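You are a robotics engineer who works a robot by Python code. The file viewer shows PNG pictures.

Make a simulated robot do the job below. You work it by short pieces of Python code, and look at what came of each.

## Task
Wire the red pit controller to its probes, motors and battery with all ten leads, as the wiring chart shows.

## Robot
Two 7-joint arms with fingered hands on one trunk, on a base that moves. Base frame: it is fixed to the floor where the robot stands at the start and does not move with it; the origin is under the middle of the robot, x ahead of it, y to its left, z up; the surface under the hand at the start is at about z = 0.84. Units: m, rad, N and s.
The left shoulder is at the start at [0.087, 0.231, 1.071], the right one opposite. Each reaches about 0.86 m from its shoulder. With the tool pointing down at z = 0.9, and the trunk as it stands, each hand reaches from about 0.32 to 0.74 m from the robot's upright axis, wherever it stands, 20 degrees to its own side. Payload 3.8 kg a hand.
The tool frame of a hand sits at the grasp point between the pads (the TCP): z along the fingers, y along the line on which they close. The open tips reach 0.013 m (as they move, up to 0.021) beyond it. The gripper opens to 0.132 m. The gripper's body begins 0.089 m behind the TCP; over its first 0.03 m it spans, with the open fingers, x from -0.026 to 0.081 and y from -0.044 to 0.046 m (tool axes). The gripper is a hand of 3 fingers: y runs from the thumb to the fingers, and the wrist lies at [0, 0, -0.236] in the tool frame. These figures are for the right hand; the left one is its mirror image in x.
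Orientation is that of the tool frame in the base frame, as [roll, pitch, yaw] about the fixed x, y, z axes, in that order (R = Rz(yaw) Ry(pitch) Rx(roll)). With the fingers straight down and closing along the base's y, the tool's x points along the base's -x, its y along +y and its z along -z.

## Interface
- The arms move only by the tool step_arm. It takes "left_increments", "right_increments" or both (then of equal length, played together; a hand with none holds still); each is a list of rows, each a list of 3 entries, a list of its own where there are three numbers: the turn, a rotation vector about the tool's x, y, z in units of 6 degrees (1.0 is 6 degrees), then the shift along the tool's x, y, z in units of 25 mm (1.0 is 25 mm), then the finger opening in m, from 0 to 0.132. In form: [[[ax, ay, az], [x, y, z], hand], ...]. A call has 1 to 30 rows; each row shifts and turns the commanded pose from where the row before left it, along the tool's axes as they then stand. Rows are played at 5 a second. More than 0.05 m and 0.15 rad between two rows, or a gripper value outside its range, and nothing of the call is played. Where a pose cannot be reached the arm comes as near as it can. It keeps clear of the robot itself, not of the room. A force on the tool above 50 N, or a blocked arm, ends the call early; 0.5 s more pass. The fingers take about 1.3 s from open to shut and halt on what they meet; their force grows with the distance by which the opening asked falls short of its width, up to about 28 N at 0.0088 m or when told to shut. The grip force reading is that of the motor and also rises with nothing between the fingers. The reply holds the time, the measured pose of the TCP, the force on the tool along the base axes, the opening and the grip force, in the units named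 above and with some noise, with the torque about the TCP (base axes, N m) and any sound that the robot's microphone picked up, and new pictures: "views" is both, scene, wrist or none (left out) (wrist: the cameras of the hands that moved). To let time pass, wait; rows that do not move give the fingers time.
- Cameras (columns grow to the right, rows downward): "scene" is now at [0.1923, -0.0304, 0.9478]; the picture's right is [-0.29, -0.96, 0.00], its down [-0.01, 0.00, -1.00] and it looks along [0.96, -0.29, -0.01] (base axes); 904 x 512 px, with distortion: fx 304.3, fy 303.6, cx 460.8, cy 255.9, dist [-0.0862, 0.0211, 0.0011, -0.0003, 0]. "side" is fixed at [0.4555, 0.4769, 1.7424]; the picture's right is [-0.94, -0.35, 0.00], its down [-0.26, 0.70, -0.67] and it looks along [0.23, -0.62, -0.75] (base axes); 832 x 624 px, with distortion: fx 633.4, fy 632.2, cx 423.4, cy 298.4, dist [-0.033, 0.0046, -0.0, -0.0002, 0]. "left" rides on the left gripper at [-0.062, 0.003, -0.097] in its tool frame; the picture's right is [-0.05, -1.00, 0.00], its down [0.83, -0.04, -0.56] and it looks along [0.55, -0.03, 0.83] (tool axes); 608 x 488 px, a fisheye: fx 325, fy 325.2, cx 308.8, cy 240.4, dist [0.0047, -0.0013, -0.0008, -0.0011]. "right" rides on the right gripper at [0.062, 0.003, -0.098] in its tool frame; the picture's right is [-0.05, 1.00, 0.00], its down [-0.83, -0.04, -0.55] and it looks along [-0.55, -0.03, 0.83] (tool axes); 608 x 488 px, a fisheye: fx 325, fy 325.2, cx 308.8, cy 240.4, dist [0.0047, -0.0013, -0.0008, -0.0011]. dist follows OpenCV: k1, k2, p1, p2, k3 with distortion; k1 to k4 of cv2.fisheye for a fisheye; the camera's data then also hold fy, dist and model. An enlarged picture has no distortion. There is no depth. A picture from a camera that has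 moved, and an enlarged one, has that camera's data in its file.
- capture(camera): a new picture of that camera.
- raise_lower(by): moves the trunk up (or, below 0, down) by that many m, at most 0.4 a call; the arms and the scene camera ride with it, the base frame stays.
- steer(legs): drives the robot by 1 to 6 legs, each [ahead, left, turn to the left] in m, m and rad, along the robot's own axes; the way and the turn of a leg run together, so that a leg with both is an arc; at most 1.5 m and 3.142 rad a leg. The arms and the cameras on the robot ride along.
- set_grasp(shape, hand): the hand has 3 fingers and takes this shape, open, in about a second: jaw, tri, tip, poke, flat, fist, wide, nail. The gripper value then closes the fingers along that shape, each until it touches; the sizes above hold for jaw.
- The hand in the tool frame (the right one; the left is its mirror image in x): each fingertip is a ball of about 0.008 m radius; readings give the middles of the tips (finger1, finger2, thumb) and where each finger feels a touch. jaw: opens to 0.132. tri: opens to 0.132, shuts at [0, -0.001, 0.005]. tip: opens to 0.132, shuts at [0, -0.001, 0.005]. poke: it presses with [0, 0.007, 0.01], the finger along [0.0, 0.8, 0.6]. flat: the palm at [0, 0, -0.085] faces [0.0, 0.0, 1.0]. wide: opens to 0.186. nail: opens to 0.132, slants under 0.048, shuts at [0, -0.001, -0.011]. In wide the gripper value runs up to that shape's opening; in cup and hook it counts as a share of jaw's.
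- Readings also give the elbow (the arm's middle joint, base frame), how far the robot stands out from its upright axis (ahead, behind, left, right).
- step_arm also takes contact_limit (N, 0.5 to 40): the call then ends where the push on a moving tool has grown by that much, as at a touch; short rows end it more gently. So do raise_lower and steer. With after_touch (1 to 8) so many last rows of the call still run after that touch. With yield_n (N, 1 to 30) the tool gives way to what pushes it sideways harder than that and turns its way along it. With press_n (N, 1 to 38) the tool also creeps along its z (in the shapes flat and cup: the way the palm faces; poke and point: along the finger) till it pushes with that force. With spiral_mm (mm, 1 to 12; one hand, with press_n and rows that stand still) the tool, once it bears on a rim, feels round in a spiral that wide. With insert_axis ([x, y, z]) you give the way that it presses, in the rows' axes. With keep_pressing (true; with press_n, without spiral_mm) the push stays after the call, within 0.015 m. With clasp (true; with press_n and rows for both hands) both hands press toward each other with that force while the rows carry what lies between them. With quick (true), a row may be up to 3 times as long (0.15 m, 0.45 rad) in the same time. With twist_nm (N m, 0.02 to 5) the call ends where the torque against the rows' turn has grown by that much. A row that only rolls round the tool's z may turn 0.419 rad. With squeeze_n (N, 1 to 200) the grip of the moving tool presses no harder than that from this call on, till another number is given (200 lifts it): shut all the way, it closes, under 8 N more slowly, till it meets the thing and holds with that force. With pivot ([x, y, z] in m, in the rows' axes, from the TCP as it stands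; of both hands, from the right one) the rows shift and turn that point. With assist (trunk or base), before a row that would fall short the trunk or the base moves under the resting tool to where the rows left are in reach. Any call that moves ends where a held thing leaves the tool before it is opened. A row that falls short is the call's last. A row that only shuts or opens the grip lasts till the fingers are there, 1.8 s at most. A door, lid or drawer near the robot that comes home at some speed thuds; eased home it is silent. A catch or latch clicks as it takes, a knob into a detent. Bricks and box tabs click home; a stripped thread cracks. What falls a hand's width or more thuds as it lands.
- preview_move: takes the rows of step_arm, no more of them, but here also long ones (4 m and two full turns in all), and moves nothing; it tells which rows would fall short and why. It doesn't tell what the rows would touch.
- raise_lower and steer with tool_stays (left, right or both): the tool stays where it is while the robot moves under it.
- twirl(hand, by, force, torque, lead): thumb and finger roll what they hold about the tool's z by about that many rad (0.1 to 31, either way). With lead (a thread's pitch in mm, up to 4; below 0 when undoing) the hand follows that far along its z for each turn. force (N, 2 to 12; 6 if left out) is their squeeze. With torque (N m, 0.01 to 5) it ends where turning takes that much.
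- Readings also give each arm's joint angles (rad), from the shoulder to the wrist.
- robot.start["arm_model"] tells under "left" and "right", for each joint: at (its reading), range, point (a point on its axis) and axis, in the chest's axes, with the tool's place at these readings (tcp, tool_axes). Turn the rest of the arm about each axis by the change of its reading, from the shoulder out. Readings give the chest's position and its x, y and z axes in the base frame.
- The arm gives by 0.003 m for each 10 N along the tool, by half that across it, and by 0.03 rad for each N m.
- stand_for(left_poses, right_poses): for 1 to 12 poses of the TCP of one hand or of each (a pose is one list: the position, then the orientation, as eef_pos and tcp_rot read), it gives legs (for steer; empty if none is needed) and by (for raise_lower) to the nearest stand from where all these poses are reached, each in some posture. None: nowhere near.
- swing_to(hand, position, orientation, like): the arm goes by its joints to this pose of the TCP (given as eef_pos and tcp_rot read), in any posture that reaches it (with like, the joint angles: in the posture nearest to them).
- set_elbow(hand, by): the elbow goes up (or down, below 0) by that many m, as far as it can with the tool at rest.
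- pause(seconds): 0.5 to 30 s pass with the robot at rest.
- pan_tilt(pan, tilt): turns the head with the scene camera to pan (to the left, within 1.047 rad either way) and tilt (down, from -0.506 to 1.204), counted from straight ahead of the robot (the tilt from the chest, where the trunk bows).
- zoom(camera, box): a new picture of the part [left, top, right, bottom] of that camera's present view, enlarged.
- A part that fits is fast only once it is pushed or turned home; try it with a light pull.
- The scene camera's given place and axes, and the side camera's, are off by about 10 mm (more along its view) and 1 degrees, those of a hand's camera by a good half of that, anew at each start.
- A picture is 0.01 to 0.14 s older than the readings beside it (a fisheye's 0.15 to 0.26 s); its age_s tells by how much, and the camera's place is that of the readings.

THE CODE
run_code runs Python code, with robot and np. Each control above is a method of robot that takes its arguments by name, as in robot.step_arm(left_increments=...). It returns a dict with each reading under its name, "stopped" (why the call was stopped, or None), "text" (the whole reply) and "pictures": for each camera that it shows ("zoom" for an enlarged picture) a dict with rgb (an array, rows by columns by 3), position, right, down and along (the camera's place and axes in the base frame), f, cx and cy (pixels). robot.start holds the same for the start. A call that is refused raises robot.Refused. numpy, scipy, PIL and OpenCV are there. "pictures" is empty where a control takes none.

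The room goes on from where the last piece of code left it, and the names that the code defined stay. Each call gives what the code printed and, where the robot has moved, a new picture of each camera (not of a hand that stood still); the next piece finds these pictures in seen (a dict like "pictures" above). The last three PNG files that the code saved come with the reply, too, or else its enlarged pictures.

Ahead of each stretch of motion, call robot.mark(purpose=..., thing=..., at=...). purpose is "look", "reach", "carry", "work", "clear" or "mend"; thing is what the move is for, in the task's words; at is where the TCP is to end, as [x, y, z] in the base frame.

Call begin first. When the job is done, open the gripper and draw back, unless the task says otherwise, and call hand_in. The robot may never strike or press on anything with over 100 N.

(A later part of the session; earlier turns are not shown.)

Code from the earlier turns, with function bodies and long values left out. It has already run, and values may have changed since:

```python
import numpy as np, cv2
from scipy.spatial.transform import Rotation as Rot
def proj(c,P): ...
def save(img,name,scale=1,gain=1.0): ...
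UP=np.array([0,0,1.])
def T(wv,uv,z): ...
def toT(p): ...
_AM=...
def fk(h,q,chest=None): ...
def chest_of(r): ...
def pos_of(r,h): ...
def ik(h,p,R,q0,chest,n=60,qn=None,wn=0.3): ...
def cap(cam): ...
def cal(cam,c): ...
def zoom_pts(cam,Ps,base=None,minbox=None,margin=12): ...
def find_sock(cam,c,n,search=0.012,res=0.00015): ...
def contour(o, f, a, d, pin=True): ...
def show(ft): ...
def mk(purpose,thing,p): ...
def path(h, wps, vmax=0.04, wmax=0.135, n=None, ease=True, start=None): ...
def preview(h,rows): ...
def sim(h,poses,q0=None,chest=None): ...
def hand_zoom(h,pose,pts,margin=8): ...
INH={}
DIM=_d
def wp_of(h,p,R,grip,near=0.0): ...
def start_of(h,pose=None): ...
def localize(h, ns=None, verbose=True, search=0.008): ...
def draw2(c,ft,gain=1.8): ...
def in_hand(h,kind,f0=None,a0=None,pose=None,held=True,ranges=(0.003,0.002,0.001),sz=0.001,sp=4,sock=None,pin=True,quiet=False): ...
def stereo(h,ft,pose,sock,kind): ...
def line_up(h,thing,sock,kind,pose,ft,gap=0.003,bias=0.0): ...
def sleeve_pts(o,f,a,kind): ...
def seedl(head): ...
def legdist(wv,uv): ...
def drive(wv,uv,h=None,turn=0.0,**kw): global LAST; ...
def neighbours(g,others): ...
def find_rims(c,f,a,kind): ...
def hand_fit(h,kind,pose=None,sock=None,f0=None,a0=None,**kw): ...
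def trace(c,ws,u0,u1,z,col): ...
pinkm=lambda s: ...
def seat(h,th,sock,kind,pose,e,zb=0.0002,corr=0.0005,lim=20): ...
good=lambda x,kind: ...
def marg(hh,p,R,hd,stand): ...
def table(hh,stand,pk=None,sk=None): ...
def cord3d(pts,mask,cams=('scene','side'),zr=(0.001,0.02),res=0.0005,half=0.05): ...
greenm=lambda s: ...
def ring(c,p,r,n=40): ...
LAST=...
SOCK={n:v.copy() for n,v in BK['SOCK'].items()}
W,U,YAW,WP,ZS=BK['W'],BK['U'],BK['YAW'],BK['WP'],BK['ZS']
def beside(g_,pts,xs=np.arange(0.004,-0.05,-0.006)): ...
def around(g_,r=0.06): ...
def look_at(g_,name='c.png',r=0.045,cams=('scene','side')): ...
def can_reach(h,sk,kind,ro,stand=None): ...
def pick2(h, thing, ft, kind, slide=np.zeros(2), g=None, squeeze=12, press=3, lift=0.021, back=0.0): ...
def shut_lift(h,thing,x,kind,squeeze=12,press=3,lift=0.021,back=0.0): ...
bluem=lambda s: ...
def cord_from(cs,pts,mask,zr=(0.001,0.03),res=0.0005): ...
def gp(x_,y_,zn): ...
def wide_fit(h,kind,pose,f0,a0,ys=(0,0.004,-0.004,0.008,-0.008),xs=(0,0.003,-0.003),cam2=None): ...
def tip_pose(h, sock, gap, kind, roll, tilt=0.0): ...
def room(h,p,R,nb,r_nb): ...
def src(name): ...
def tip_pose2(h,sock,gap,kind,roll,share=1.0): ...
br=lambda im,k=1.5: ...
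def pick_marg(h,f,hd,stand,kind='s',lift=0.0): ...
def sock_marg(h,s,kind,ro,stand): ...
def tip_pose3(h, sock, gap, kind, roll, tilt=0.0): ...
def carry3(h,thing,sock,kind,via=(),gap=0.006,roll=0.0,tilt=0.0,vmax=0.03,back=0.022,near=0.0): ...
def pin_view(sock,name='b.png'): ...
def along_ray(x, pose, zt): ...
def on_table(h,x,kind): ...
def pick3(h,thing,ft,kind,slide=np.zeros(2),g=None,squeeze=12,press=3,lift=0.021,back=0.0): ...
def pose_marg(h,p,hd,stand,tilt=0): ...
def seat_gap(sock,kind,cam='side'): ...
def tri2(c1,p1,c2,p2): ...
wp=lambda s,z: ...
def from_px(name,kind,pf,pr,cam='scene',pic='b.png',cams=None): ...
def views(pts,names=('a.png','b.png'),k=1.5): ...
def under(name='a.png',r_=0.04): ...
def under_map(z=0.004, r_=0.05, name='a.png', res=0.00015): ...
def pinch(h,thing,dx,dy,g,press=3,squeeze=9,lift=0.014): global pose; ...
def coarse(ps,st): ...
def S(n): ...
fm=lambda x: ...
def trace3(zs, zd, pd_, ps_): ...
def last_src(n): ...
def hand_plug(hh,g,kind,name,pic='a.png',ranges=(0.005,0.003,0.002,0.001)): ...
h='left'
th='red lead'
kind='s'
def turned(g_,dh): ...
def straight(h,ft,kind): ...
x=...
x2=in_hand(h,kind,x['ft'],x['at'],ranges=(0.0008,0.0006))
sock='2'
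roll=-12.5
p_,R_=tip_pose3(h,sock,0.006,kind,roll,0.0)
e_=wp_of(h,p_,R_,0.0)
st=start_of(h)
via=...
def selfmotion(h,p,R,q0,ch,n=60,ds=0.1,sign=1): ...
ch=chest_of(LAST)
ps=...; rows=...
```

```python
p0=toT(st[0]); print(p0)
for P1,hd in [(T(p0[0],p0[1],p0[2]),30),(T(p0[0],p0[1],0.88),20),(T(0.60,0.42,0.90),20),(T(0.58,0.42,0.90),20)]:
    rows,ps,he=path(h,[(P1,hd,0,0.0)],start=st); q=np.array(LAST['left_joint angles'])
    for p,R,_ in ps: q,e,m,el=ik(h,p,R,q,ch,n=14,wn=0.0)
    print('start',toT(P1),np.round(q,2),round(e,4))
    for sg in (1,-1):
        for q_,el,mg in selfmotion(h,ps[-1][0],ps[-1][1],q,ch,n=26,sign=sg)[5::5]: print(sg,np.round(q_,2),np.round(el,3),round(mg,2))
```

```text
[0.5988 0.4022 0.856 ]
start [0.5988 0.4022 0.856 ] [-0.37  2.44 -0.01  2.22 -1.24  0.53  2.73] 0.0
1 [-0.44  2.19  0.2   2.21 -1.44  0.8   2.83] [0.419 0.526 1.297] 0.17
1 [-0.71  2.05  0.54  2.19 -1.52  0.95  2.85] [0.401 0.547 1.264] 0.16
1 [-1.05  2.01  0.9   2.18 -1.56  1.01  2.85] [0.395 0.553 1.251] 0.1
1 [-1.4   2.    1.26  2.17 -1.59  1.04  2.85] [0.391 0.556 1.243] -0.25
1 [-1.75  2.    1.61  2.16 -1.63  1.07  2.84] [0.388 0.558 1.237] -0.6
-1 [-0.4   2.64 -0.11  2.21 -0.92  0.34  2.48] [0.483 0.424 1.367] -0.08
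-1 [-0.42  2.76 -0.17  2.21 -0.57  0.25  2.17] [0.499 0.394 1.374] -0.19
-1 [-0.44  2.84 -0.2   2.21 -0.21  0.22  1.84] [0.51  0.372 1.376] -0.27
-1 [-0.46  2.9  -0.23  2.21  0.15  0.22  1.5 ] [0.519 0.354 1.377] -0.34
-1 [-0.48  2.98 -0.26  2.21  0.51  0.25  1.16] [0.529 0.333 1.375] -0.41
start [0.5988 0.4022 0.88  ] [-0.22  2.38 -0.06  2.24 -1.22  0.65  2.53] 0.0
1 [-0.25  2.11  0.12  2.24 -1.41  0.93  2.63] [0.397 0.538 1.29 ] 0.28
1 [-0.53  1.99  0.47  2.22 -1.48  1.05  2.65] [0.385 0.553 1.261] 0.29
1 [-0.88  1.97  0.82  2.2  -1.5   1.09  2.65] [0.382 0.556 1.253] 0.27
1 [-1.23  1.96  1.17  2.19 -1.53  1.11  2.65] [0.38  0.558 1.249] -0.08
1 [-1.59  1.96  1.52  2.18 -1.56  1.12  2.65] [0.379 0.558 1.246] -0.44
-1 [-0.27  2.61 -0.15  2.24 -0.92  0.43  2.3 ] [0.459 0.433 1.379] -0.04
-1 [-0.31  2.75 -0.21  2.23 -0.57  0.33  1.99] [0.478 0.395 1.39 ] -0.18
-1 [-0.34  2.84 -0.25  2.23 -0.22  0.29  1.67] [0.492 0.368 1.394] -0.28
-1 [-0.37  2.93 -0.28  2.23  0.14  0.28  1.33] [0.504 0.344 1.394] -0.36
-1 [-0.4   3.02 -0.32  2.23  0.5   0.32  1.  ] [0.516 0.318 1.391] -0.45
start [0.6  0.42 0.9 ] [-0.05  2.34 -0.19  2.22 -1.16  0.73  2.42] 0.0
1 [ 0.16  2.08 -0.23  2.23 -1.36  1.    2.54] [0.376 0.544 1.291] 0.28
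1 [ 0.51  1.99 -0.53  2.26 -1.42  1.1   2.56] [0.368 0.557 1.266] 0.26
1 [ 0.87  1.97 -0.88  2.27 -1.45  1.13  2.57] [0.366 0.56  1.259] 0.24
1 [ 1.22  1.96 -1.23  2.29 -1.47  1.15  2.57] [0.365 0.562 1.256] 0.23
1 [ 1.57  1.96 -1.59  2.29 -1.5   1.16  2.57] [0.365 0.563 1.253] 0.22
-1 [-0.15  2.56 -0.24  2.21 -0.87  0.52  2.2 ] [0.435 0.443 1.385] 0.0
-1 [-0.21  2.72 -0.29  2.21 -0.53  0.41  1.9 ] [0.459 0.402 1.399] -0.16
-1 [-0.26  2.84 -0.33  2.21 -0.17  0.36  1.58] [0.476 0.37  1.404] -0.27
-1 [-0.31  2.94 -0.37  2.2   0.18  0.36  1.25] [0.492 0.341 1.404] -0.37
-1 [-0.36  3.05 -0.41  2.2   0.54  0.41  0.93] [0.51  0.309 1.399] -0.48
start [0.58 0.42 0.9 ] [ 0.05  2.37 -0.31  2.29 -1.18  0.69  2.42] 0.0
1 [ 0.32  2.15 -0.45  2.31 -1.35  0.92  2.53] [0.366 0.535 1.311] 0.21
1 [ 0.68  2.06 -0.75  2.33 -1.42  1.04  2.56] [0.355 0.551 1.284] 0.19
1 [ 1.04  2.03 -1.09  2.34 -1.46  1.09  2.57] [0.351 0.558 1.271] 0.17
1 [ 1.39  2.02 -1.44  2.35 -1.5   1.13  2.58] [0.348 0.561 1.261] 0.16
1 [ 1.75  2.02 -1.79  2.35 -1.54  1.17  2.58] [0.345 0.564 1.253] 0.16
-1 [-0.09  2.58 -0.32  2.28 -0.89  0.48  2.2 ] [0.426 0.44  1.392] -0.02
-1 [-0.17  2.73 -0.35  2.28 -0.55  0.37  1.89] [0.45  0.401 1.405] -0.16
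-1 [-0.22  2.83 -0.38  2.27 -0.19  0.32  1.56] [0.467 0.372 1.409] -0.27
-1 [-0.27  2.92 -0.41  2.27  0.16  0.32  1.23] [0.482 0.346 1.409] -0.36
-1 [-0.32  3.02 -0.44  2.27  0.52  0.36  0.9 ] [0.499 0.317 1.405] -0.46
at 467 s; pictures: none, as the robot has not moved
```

```python
for nm,via in dict(
 a=[(T(0.58,0.42,0.91),20,0,0.0),(T(0.60,0.40,0.98),-10,0,0.0),(T(0.70,0.27,0.99),-10,0,0.0,e_[4]*0.3),(T(0.80,0.15,0.96),e_[1],0,0.0,e_[4]*0.8)],
 b=[(T(0.57,0.43,0.93),10,0,0.0),(T(0.57,0.40,1.0),-20,0,0.0),(T(0.70,0.27,0.99),-10,0,0.0,e_[4]*0.3),(T(0.80,0.15,0.96),e_[1],0,0.0,e_[4]*0.8)],
 c=[(T(0.55,0.44,0.93),10,0,0.0),(T(0.58,0.40,1.0),-20,0,0.0),(T(0.70,0.27,0.99),-10,0,0.0,e_[4]*0.3),(T(0.80,0.15,0.96),e_[1],0,0.0,e_[4]*0.8)],
 d=[(T(0.58,0.43,0.93),20,12,0.0),(T(0.62,0.40,1.0),-10,20,0.0),(T(0.72,0.27,0.99),-10,10,0.0,e_[4]*0.3),(T(0.80,0.15,0.96),e_[1],0,0.0,e_[4]*0.8)]).items():
    rows,ps,he=path(h,via+[(p_-W*0.022+UP*0.003,)+e_[1:],e_],vmax=0.035,start=st); print(nm,len(rows),preview(h,rows).split('\n')[0][:200],np.round(sim(h,ps)[0],2))
```

```text
a 22 left hand would fall short: row 16, 17, 18, 19, 20, 21, 22 (row 16: joint 1, 2 at its end (1 is at the shoulder); short by 0.02 m and 0.017 rad; another posture of the arm reaches the last pose; with  [-1.13  2.55  1.25  1.27 -0.97  0.99  2.11]
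b 24 left hand would fall short: row 18, 19, 20, 21, 22, 23, 24 (row 18: joint 2 at its end (1 is at the shoulder); short by 0.022 m and 0.017 rad; another posture of the arm reaches the last pose; with as [-1.13  2.55  1.25  1.27 -0.97  0.99  2.11]
c 23 left hand would fall short: row 17, 18, 19, 20, 21, 22, 23 (row 17: joint 1, 2 at its end (1 is at the shoulder); short by 0.013 m and 0.0 rad; another posture of the arm reaches the last pose; with a [ 1.57  0.78 -1.2   1.26 -1.51  1.36  2.25]
d 22 every row is in reach [ 1.54  0.77 -1.14  1.26 -1.55  1.4   2.25]
at 467 s; pictures: scene, side
```

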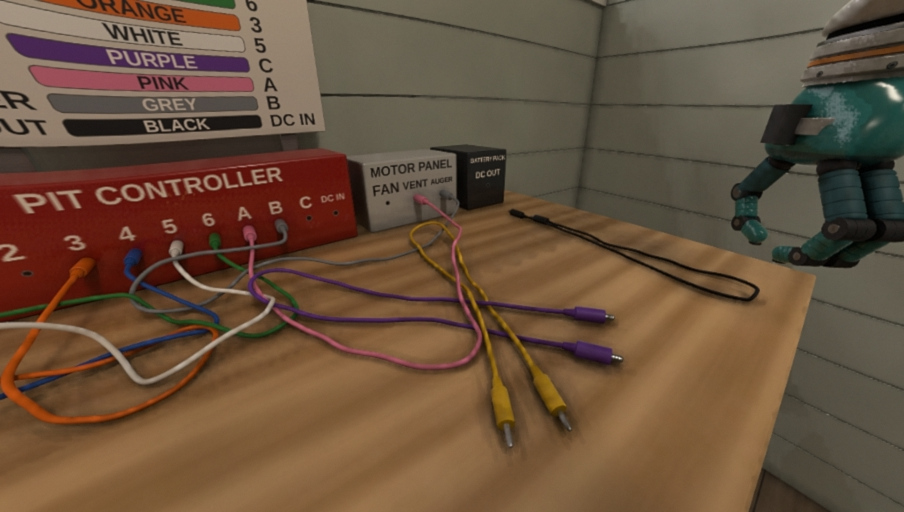

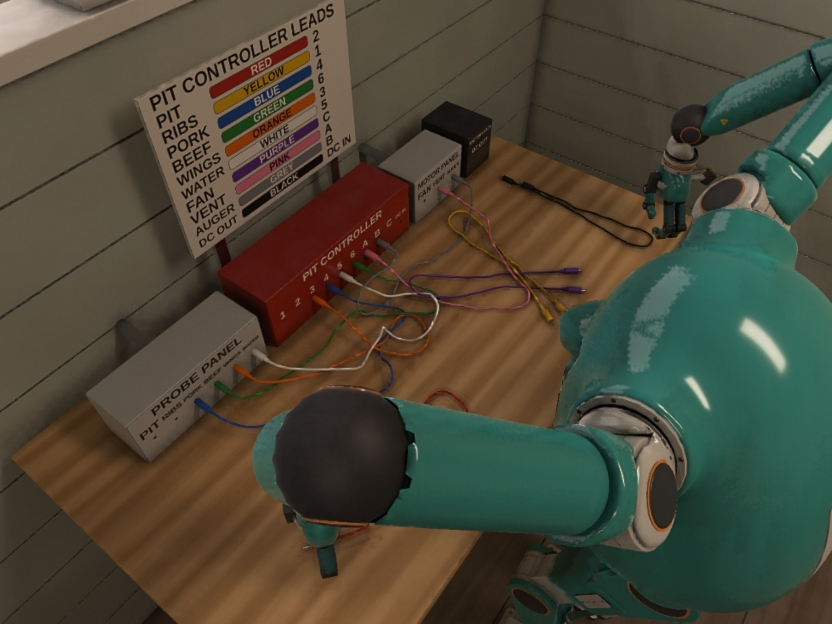

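```python
cands=[[(T(0.605,0.405,0.93),25,16,0.0),(T(0.65,0.36,0.99),-5,24,0.0),(T(0.73,0.25,0.99),-8,14,0.0,e_[4]*0.3),(T(0.80,0.15,0.955),e_[1],4,0.0,e_[4]*0.8)],
 [(T(0.58,0.43,0.93),20,12,0.0),(T(0.62,0.40,1.0),-10,20,0.0),(T(0.72,0.27,0.99),-10,10,0.0,e_[4]*0.3),(T(0.80,0.15,0.96),e_[1],0,0.0,e_[4]*0.8)]]
for via in cands:
    rows,ps,he=path(h,via+[(p_-W*0.022+UP*0.003,)+e_[1:],e_],vmax=0.03,start=st); pv=preview(h,rows); print(len(rows),pv.split('\n')[0][:200],np.round(sim(h,ps)[0],2))
    if pv.startswith('every'): break
mk('look','socket 2 and the left sockets',st[0])
LAST=robot.pan_tilt(pan=0.30,tilt=0.452)
out=carry3(h,th,sock,kind,via=via,roll=roll,tilt=0.0)
if out: pose,ft,e=out; print(stereo(h,ft,pose,sock,kind))
```

```text
22 left hand would fall short: row 2, 16, 17, 18, 19, 20, 21, 22 (row 2: joint 2, 7 at its end (1 is at the shoulder); short by 0.009 m and 0.07 rad; another posture of the arm reaches the last pose; wit [ 1.53  0.77 -1.13  1.26 -1.56  1.4   2.25]
24 every row is in reach [ 1.56  0.78 -1.18  1.26 -1.53  1.38  2.25]
24 every row is in reach | sim (np.float64(0.0), np.float64(0.03))
t=474.5 left T=[0.8685 0.1261 0.8794] head -5.9 tilt 1.5 roll [-12.2  -0.   -0.3] F(w,u,z)=[ 0.2  0.1 -0.5] width 0.0047 gf 11.7 q=[ 1.42  0.69 -0.89  1.25 -1.74  1.55  2.24] stop=None
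   > left_mean force: [-0.13, 0.09, -0.06]
   > left_touch: [[-0.0105, 0.0031, -0.009], [0.0105, 0.004, -0.0092], [0.0011, -0.006, -0.0107]]
   > right_mean force: [-0.1, 0.01, -0.17]
   > left joints allow a turn about the tool's z of: [5.236, -0.698]
   > stops so far: 1
localize ['1', 'C'] shift [ 0.8 -0.2  0.9] res 0.0
in hand f [22.1 -4.2 -8.2] yaw -5.5 pitch 0.1 tip [36.  -5.5 -8.2] n 30 rms 0.07 sleeve 4 rims [(26.1, -0.642), (36.1, -0.025)]
tip - socket (w,u,z) mm [-4.1  0.7  4.4] face gap 18.0 head -0.3 pitch 0.3
scene off [0. 0.] depth along the hand camera ray (mm): []
None
at 475 s; pictures: scene, left, side, a.png, b.png
```

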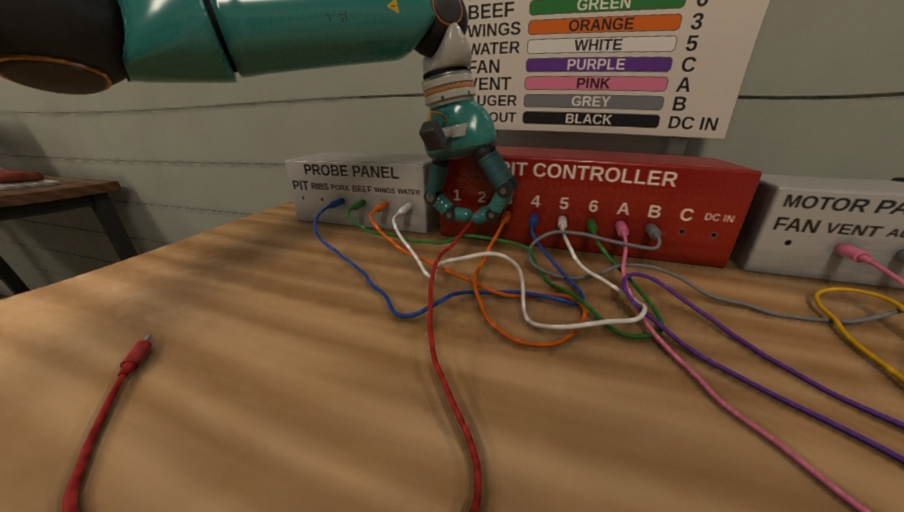

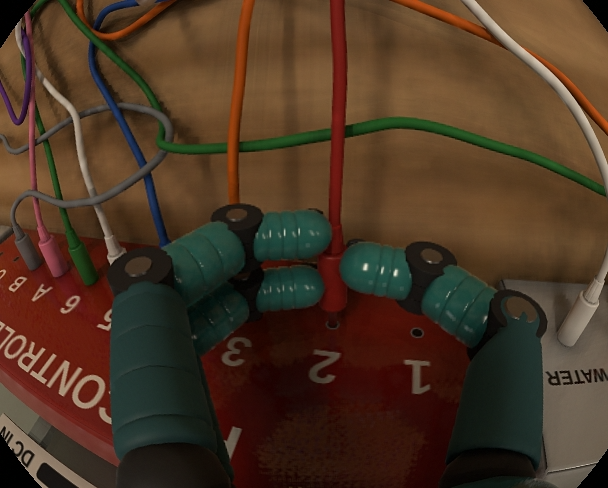

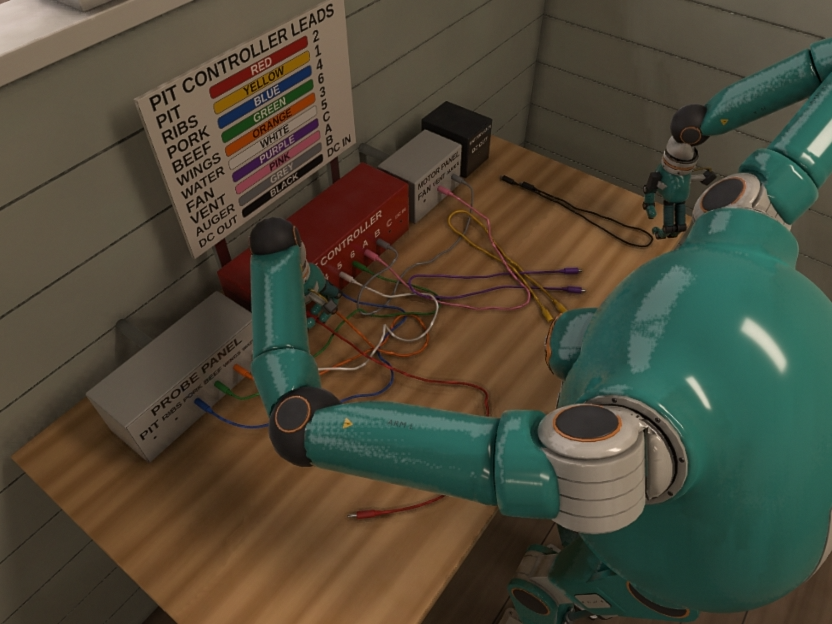

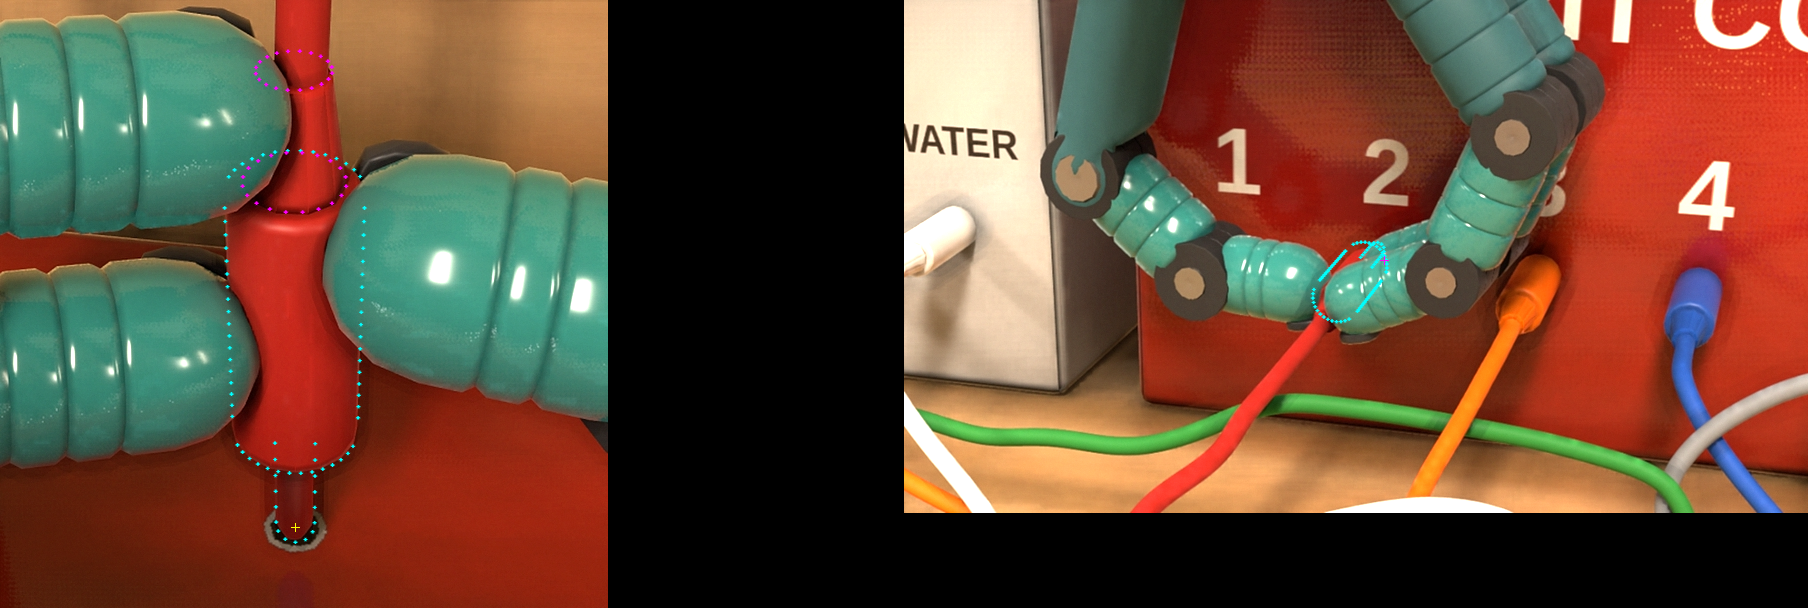

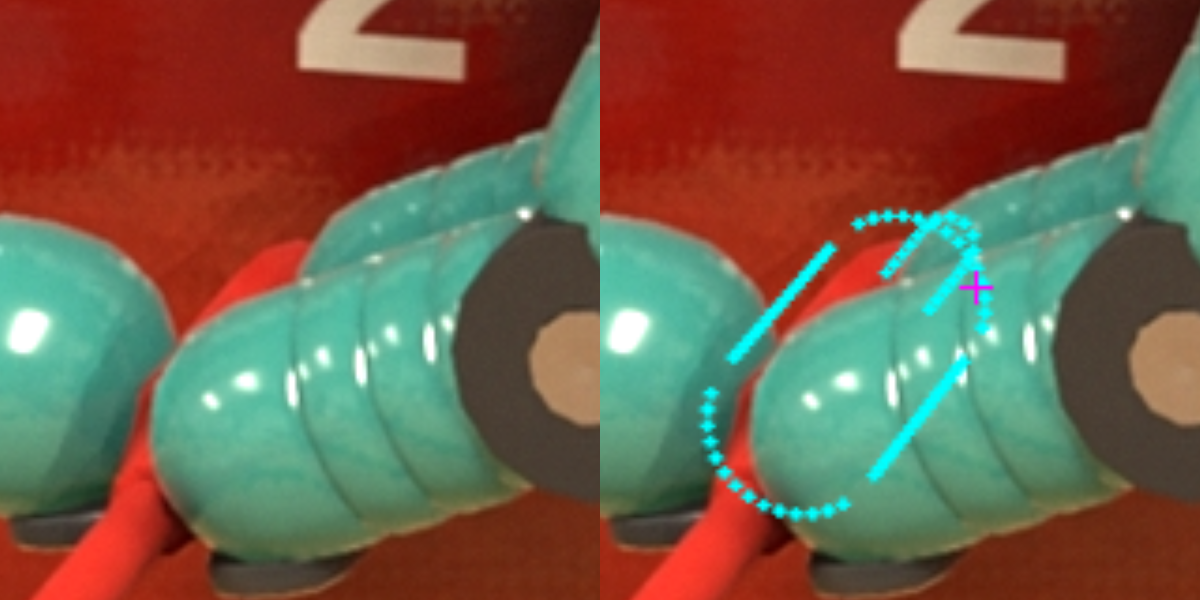

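```python
base=cap('scene')
for n in ['PIT','RIBS','C','DCIN','FAN','1']:
    f=find_sock('scene',zoom_pts('scene',[SOCK[n]],base),n,0.008); print(n,None if not f else (round(f['score'],2),np.round(f['off']*1e3,1)))
c2=cal('scene',zoom_pts('scene',[SOCK['1']+U*0.0,SOCK['4'],SOCK['2']-W*0.04],base))
im=br(c2['rgb'],1.6).copy()
def outline(im,c,f,a,kind,col):
    for q in proj(c,contour(c['position'],f,a,DIM[kind],False)[0]): cv2.circle(im,(int(round(q[0])),int(round(q[1]))),1,col,-1)
for n in ('3','4'): outline(im,c2,SOCK[n]-W*0.0003,W,'s',(255,255,0))
fA=pose[0]+pose[1]@x2['ft']; aA=pose[1]@x2['at']; outline(im,c2,fA,aA,'s',(0,255,255))
print('with the table fit',np.round(toT(fA+aA*DIM['s']['Lp']-SOCK['2'])*1e3,1))
save(cv2.resize(im,None,fx=1.5,fy=1.5),'b.png')
```

```text
PIT (0.99, array([ 1.3, -0.7], dtype=float32))
RIBS (0.99, array([ 1.1, -0.8], dtype=float32))
C (0.98, array([-1.2, -0.6], dtype=float32))
DCIN (0.98, array([-1.3, -0.6], dtype=float32))
FAN (0.98, array([-1.7, -0.5], dtype=float32))
1 (0.47, array([4. , 4.3], dtype=float32))
with the table fit [-3.   1.   3.3]
at 475 s; pictures: b.png
```

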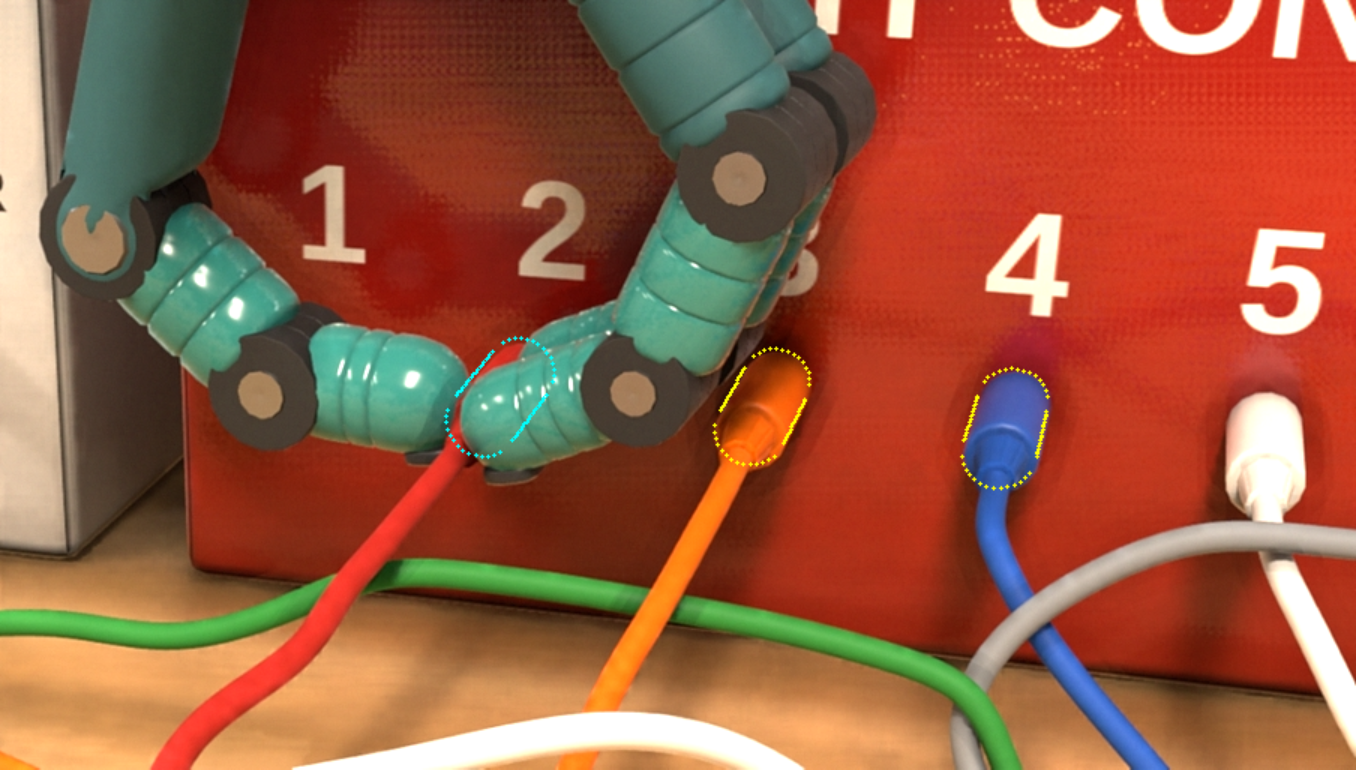

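```python
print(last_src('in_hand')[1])
FREE=['PIT','RIBS','1','C','DCIN','FAN','DCOUT']
def scene_local(sock,pts):
    base=cap('scene'); offs=[]
    for n in FREE:
        uv=proj(cal('scene',base),SOCK[n])[0]
        if not(10<uv[0]<894) or (SOCK[n]-base['position'])@base['along']<0.05: continue
        f=find_sock('scene',zoom_pts('scene',[SOCK[n]],base),n,0.005)
        if f and f['score']>(0.93 if n!='DCOUT' else 0.8): offs.append(np.r_[SOCK[n]@U,f['off']])
    offs=np.array(sorted(offs,key=lambda r:r[0])); u=SOCK[sock]@U
    o=np.array([np.interp(u,offs[:,0],offs[:,k]) for k in (1,2)]) if len(offs) else np.zeros(2)
    c=cal('scene',zoom_pts('scene',pts,base)); c['position']=c['position']-U*o[0]-UP*o[1]; return c,o
INH[h]=(x2['ft'],x2['at'])
fB=dict(ft); fB['f']=fA-UP*0.0003-U*0.0002+W*0.0001; fB['a']=aA
pose,ft,e=line_up(h,th,sock,kind,pose,fB,gap=0.0045); print(stereo(h,ft,pose,sock,kind))
fA=pose[0]+pose[1]@x2['ft']; aA=pose[1]@x2['at']; print('with the table fit',np.round(toT(fA+aA*DIM['s']['Lp']-SOCK['2'])*1e3,1))
```

```text
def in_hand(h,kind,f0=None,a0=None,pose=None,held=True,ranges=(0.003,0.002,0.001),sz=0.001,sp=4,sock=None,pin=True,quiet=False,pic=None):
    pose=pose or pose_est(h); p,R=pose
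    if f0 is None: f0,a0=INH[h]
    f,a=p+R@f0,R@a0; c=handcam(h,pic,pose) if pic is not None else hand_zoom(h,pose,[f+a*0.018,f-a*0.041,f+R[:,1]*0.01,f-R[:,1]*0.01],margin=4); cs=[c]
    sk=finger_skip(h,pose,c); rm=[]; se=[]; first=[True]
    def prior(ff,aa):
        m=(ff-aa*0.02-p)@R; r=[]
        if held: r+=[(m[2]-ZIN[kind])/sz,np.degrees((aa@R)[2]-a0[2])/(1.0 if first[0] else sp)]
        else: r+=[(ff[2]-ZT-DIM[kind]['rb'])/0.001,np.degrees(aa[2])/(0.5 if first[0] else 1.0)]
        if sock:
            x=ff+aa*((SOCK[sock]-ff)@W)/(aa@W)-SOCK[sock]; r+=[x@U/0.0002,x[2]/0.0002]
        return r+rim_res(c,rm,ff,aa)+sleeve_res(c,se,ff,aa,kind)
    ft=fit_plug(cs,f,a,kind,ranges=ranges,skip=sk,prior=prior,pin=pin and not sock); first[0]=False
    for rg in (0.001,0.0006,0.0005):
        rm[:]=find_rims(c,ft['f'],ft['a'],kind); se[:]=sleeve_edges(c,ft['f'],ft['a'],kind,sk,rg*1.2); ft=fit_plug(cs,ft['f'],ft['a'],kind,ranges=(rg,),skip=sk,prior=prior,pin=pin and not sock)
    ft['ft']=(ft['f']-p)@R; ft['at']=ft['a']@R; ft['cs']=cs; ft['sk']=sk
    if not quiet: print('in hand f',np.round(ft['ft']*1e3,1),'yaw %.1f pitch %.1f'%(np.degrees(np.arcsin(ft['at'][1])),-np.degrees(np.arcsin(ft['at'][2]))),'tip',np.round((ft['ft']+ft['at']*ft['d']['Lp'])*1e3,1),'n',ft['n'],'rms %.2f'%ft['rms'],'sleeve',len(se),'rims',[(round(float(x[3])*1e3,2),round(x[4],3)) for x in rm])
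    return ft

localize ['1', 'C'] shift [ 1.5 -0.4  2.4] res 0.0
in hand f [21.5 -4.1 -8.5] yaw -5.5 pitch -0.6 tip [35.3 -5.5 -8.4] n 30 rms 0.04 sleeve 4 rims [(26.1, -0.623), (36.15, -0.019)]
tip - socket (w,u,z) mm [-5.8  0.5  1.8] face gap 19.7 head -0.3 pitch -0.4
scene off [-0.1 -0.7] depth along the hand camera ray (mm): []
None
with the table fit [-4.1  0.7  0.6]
at 475 s; pictures: scene, left, side, a.png, b.png
```

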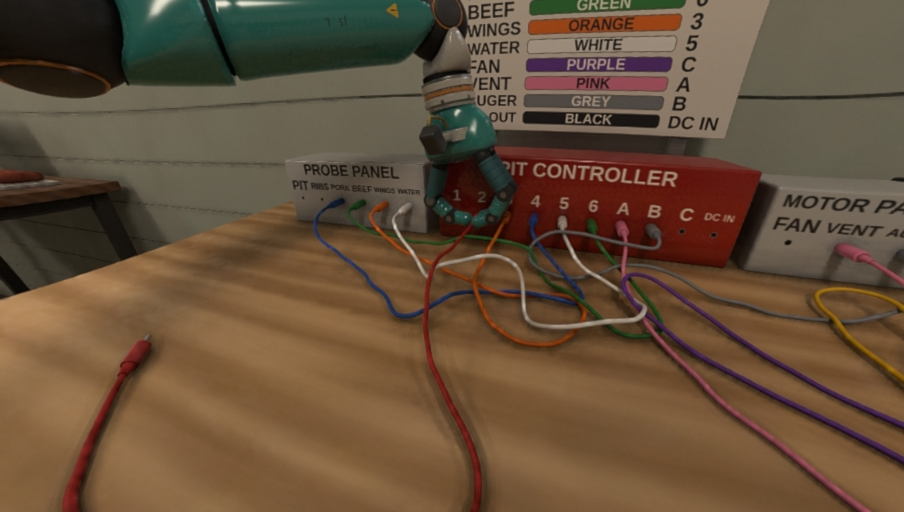

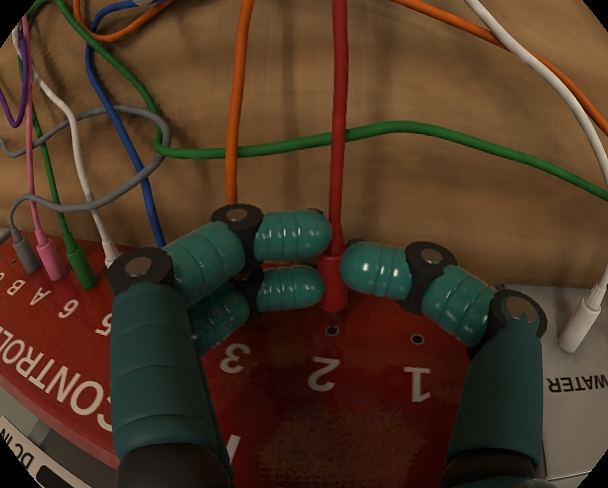

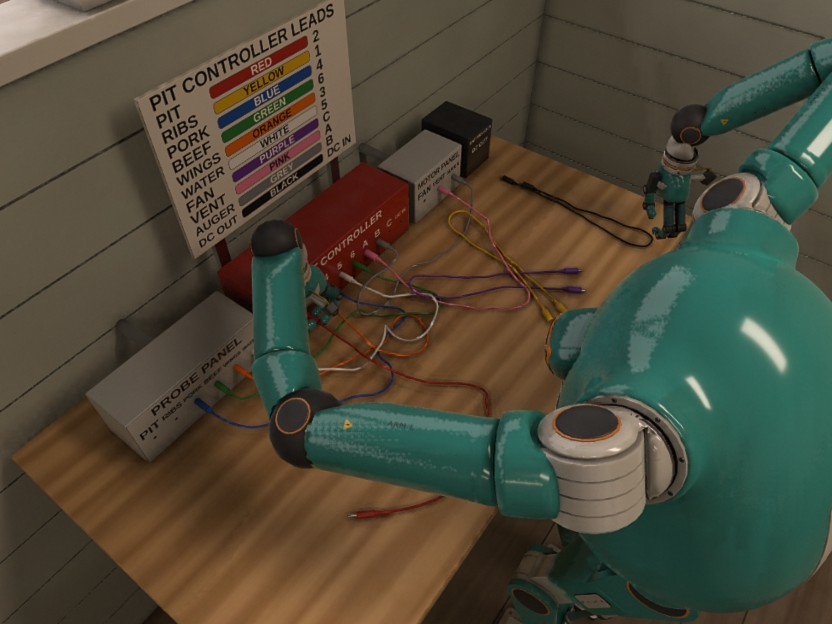

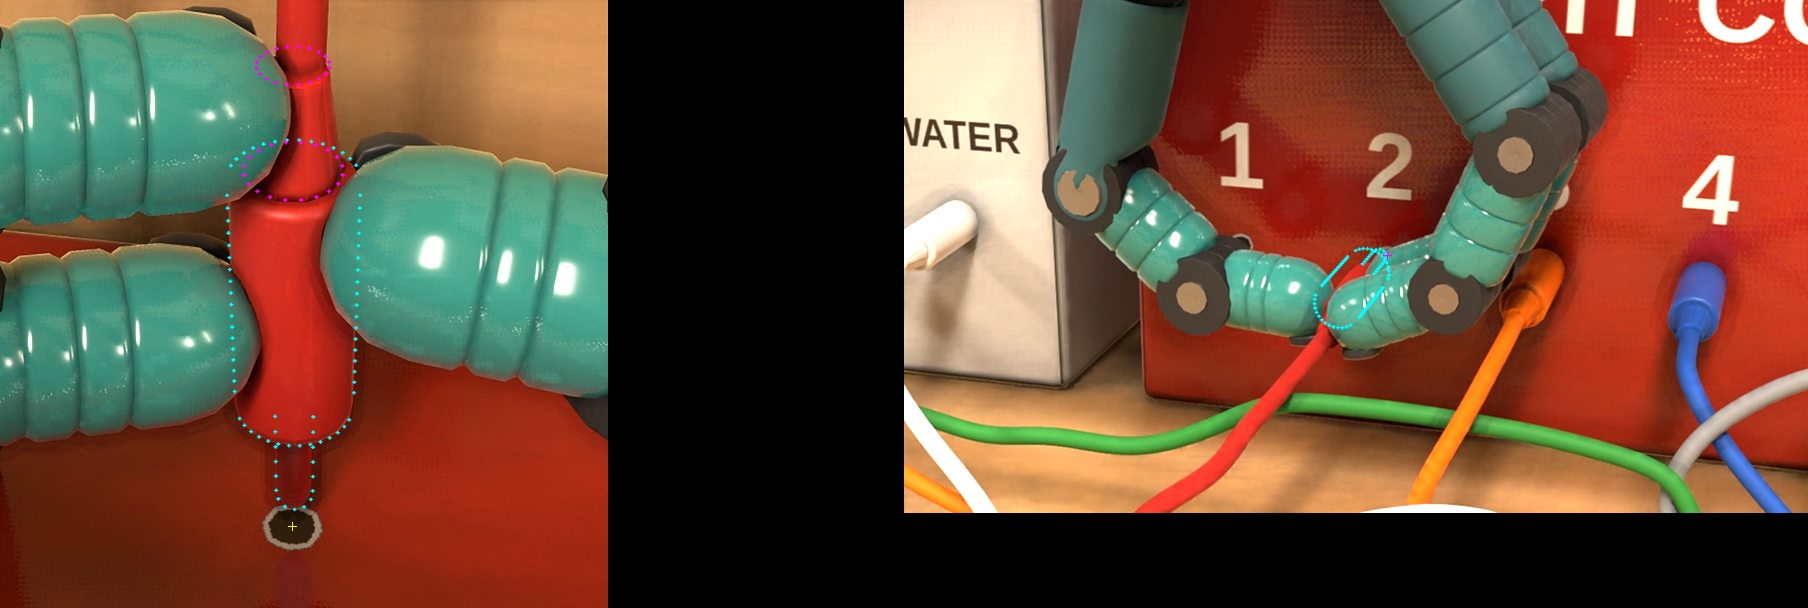

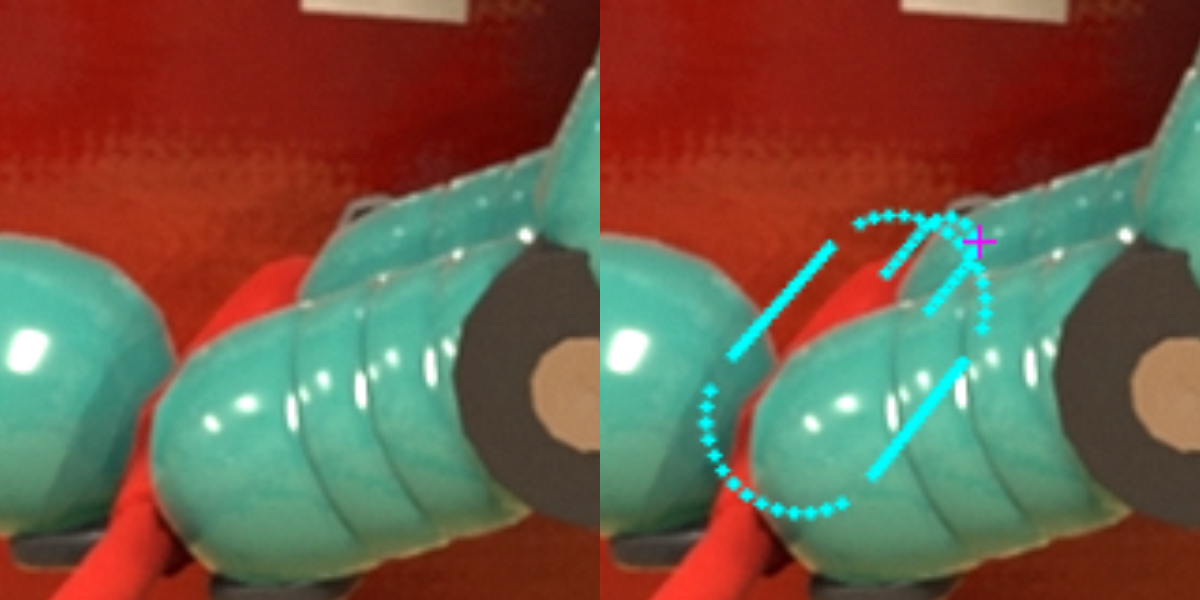

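```python
for k in range(3):
    pose,obs=localize(h); fA=pose[0]+pose[1]@x2['ft']; aA=pose[1]@x2['at']; print(toT(pose[0]),'with the table fit',np.round(toT(fA+aA*DIM['s']['Lp']-SOCK['2'])*1e3,1))
INH[h]=(x2['ft'],x2['at'])
ft=in_hand(h,kind,pose=pose,ranges=(0.0008,0.0006)); print(np.round(toT(ft['f']+ft['a']*DIM['s']['Lp']-SOCK['2'])*1e3,1))
c2,o=scene_local(sock,[SOCK['2']-W*0.02]); print(o)
m=proj(c2,fA)[0]; im=br(c2['rgb'],1.7).copy(); k=6; x0,y0=int(m[0])-70,int(m[1])-60
big=cv2.resize(im[y0:y0+140,x0:x0+220],None,fx=k,fy=k,interpolation=cv2.INTER_CUBIC)
def ol(f,a,col):
    for q in proj(c2,contour(c2['position'],f,a,DIM['s'],False)[0]): cv2.circle(big,(int((q[0]-x0+0.5)*k),int((q[1]-y0+0.5)*k)),2,col,-1)
ol(fA,aA,(0,255,255)); ol(SOCK['3']-W*0.0003,W,(255,255,0)); 
for t in np.linspace(0,6.28,24):
    q=proj(c2,SOCK['2']+0.00275*(U*np.cos(t)+UP*np.sin(t)))[0]; cv2.circle(big,(int((q[0]-x0+0.5)*k),int((q[1]-y0+0.5)*k)),2,(255,0,255),-1)
save(big,'b.png'); print(toT(c2['position']),[np.round((proj(c2,fA+v*0.001)[0]-m)*k,1) for v in (W,U,UP)])
```

```text
localize ['1', 'C'] shift [ 1.5 -0.4  2.4] res 0.0
[0.8681 0.1261 0.8787] with the table fit [-4.1  0.7  0.6]
localize ['1', 'C'] shift [ 1.5 -0.4  2.4] res 0.0
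[0.8681 0.1261 0.8787] with the table fit [-4.1  0.7  0.6]
localize ['1', 'C'] shift [ 1.5 -0.4  2.4] res 0.0
[0.8681 0.1261 0.8787] with the table fit [-4.1  0.7  0.6]
in hand f [21.5 -4.1 -8.6] yaw -5.5 pitch -0.6 tip [35.3 -5.4 -8.5] n 29 rms 0.04 sleeve 4 rims [(26.1, -0.622), (36.15, -0.019)]
[-5.8  0.5  1.9]
[-0.0001 -0.0007]
[0.4978 0.0368 1.0153] [array([ 6.1, -7.6]), array([-24.9,  -2.2]), array([  0.6, -24.7])]
at 475 s; pictures: b.png
```

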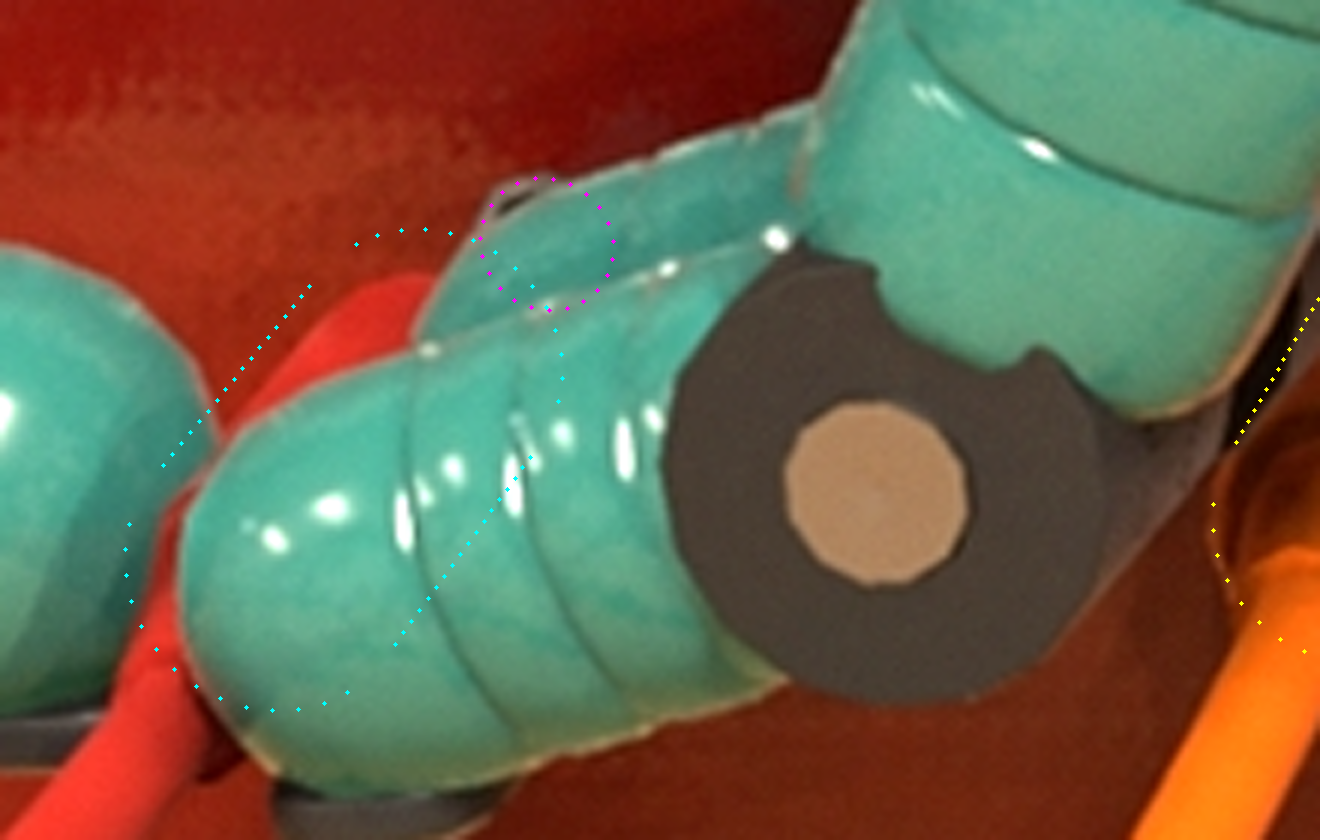

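```python
def wait(s=0.5):
    global LAST
    LAST=robot.pause(seconds=s); return LAST
wait()
pose,obs=localize(h); fA=pose[0]+pose[1]@x2['ft']; aA=pose[1]@x2['at']; print(toT(pose[0]),toT(pos_of(LAST,h)),'with the table fit',np.round(toT(fA+aA*DIM['s']['Lp']-SOCK['2'])*1e3,1))
INH[h]=(x2['ft'],x2['at'])
ft=in_hand(h,kind,pose=pose,ranges=(0.0008,0.0006)); print(np.round(toT(ft['f']+ft['a']*DIM['s']['Lp']-SOCK['2'])*1e3,1))
def scene_big(sock,f,a,kind,name='b.png',k=6):
    c2,o=scene_local(sock,[SOCK[sock]-W*0.02]); m=proj(c2,f)[0]; im=br(c2['rgb'],1.7).copy(); x0,y0=max(int(m[0])-85,0),max(int(m[1])-60,0)
    big=cv2.resize(im[y0:y0+130,x0:x0+170],None,fx=k,fy=k,interpolation=cv2.INTER_CUBIC); P=lambda q:(int((q[0]-x0+0.5)*k),int((q[1]-y0+0.5)*k))
    for q in proj(c2,contour(c2['position'],f,a,DIM[kind],True)[0]): cv2.circle(big,P(q),2,(0,255,255),-1)
    for t in np.linspace(0,6.28,24): cv2.circle(big,P(proj(c2,SOCK[sock]+(0.00275 if kind=='s' else 0.0037)*(U*np.cos(t)+UP*np.sin(t)))[0]),2,(255,0,255),-1)
    save(big,name); print('scene off',np.round(o*1e3,1),'px per mm (w,u,z)',[np.round((proj(c2,f+v*0.001)[0]-m)*k,1).tolist() for v in (W,U,UP)])
scene_big(sock,fA,aA,kind)
c=hand_zoom(h,pose,[ft['f']-ft['a']*0.04,SOCK[sock]+UP*0.006,ft['f']+U*0.015,ft['f']-U*0.015],margin=4); im=draw2(c,ft); q=proj(c,SOCK[sock])[0]; cv2.drawMarker(im,(int(round(q[0])),int(round(q[1]))),(255,255,0),cv2.MARKER_CROSS,9); save(im,'a.png')
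```

```text
localize ['1', '2', 'C'] shift [ 1.  -0.4  0.8] res 0.0
[0.8676 0.1261 0.8774] [0.8664 0.126  0.8765] with the table fit [-4.6  0.7 -0.7]
in hand f [21.6 -4.1 -8.4] yaw -5.5 pitch -0.8 tip [35.4 -5.4 -8.2] n 30 rms 0.05 sleeve 4 rims [(26.15, -0.63), (36.1, -0.02)]
[-6.2  0.4  0.4]
scene off [-0.1 -0.7] px per mm (w,u,z) [[6.1, -7.7], [-24.9, -2.3], [0.6, -24.6]]
at 476 s; pictures: scene, side, b.png, a.png
```

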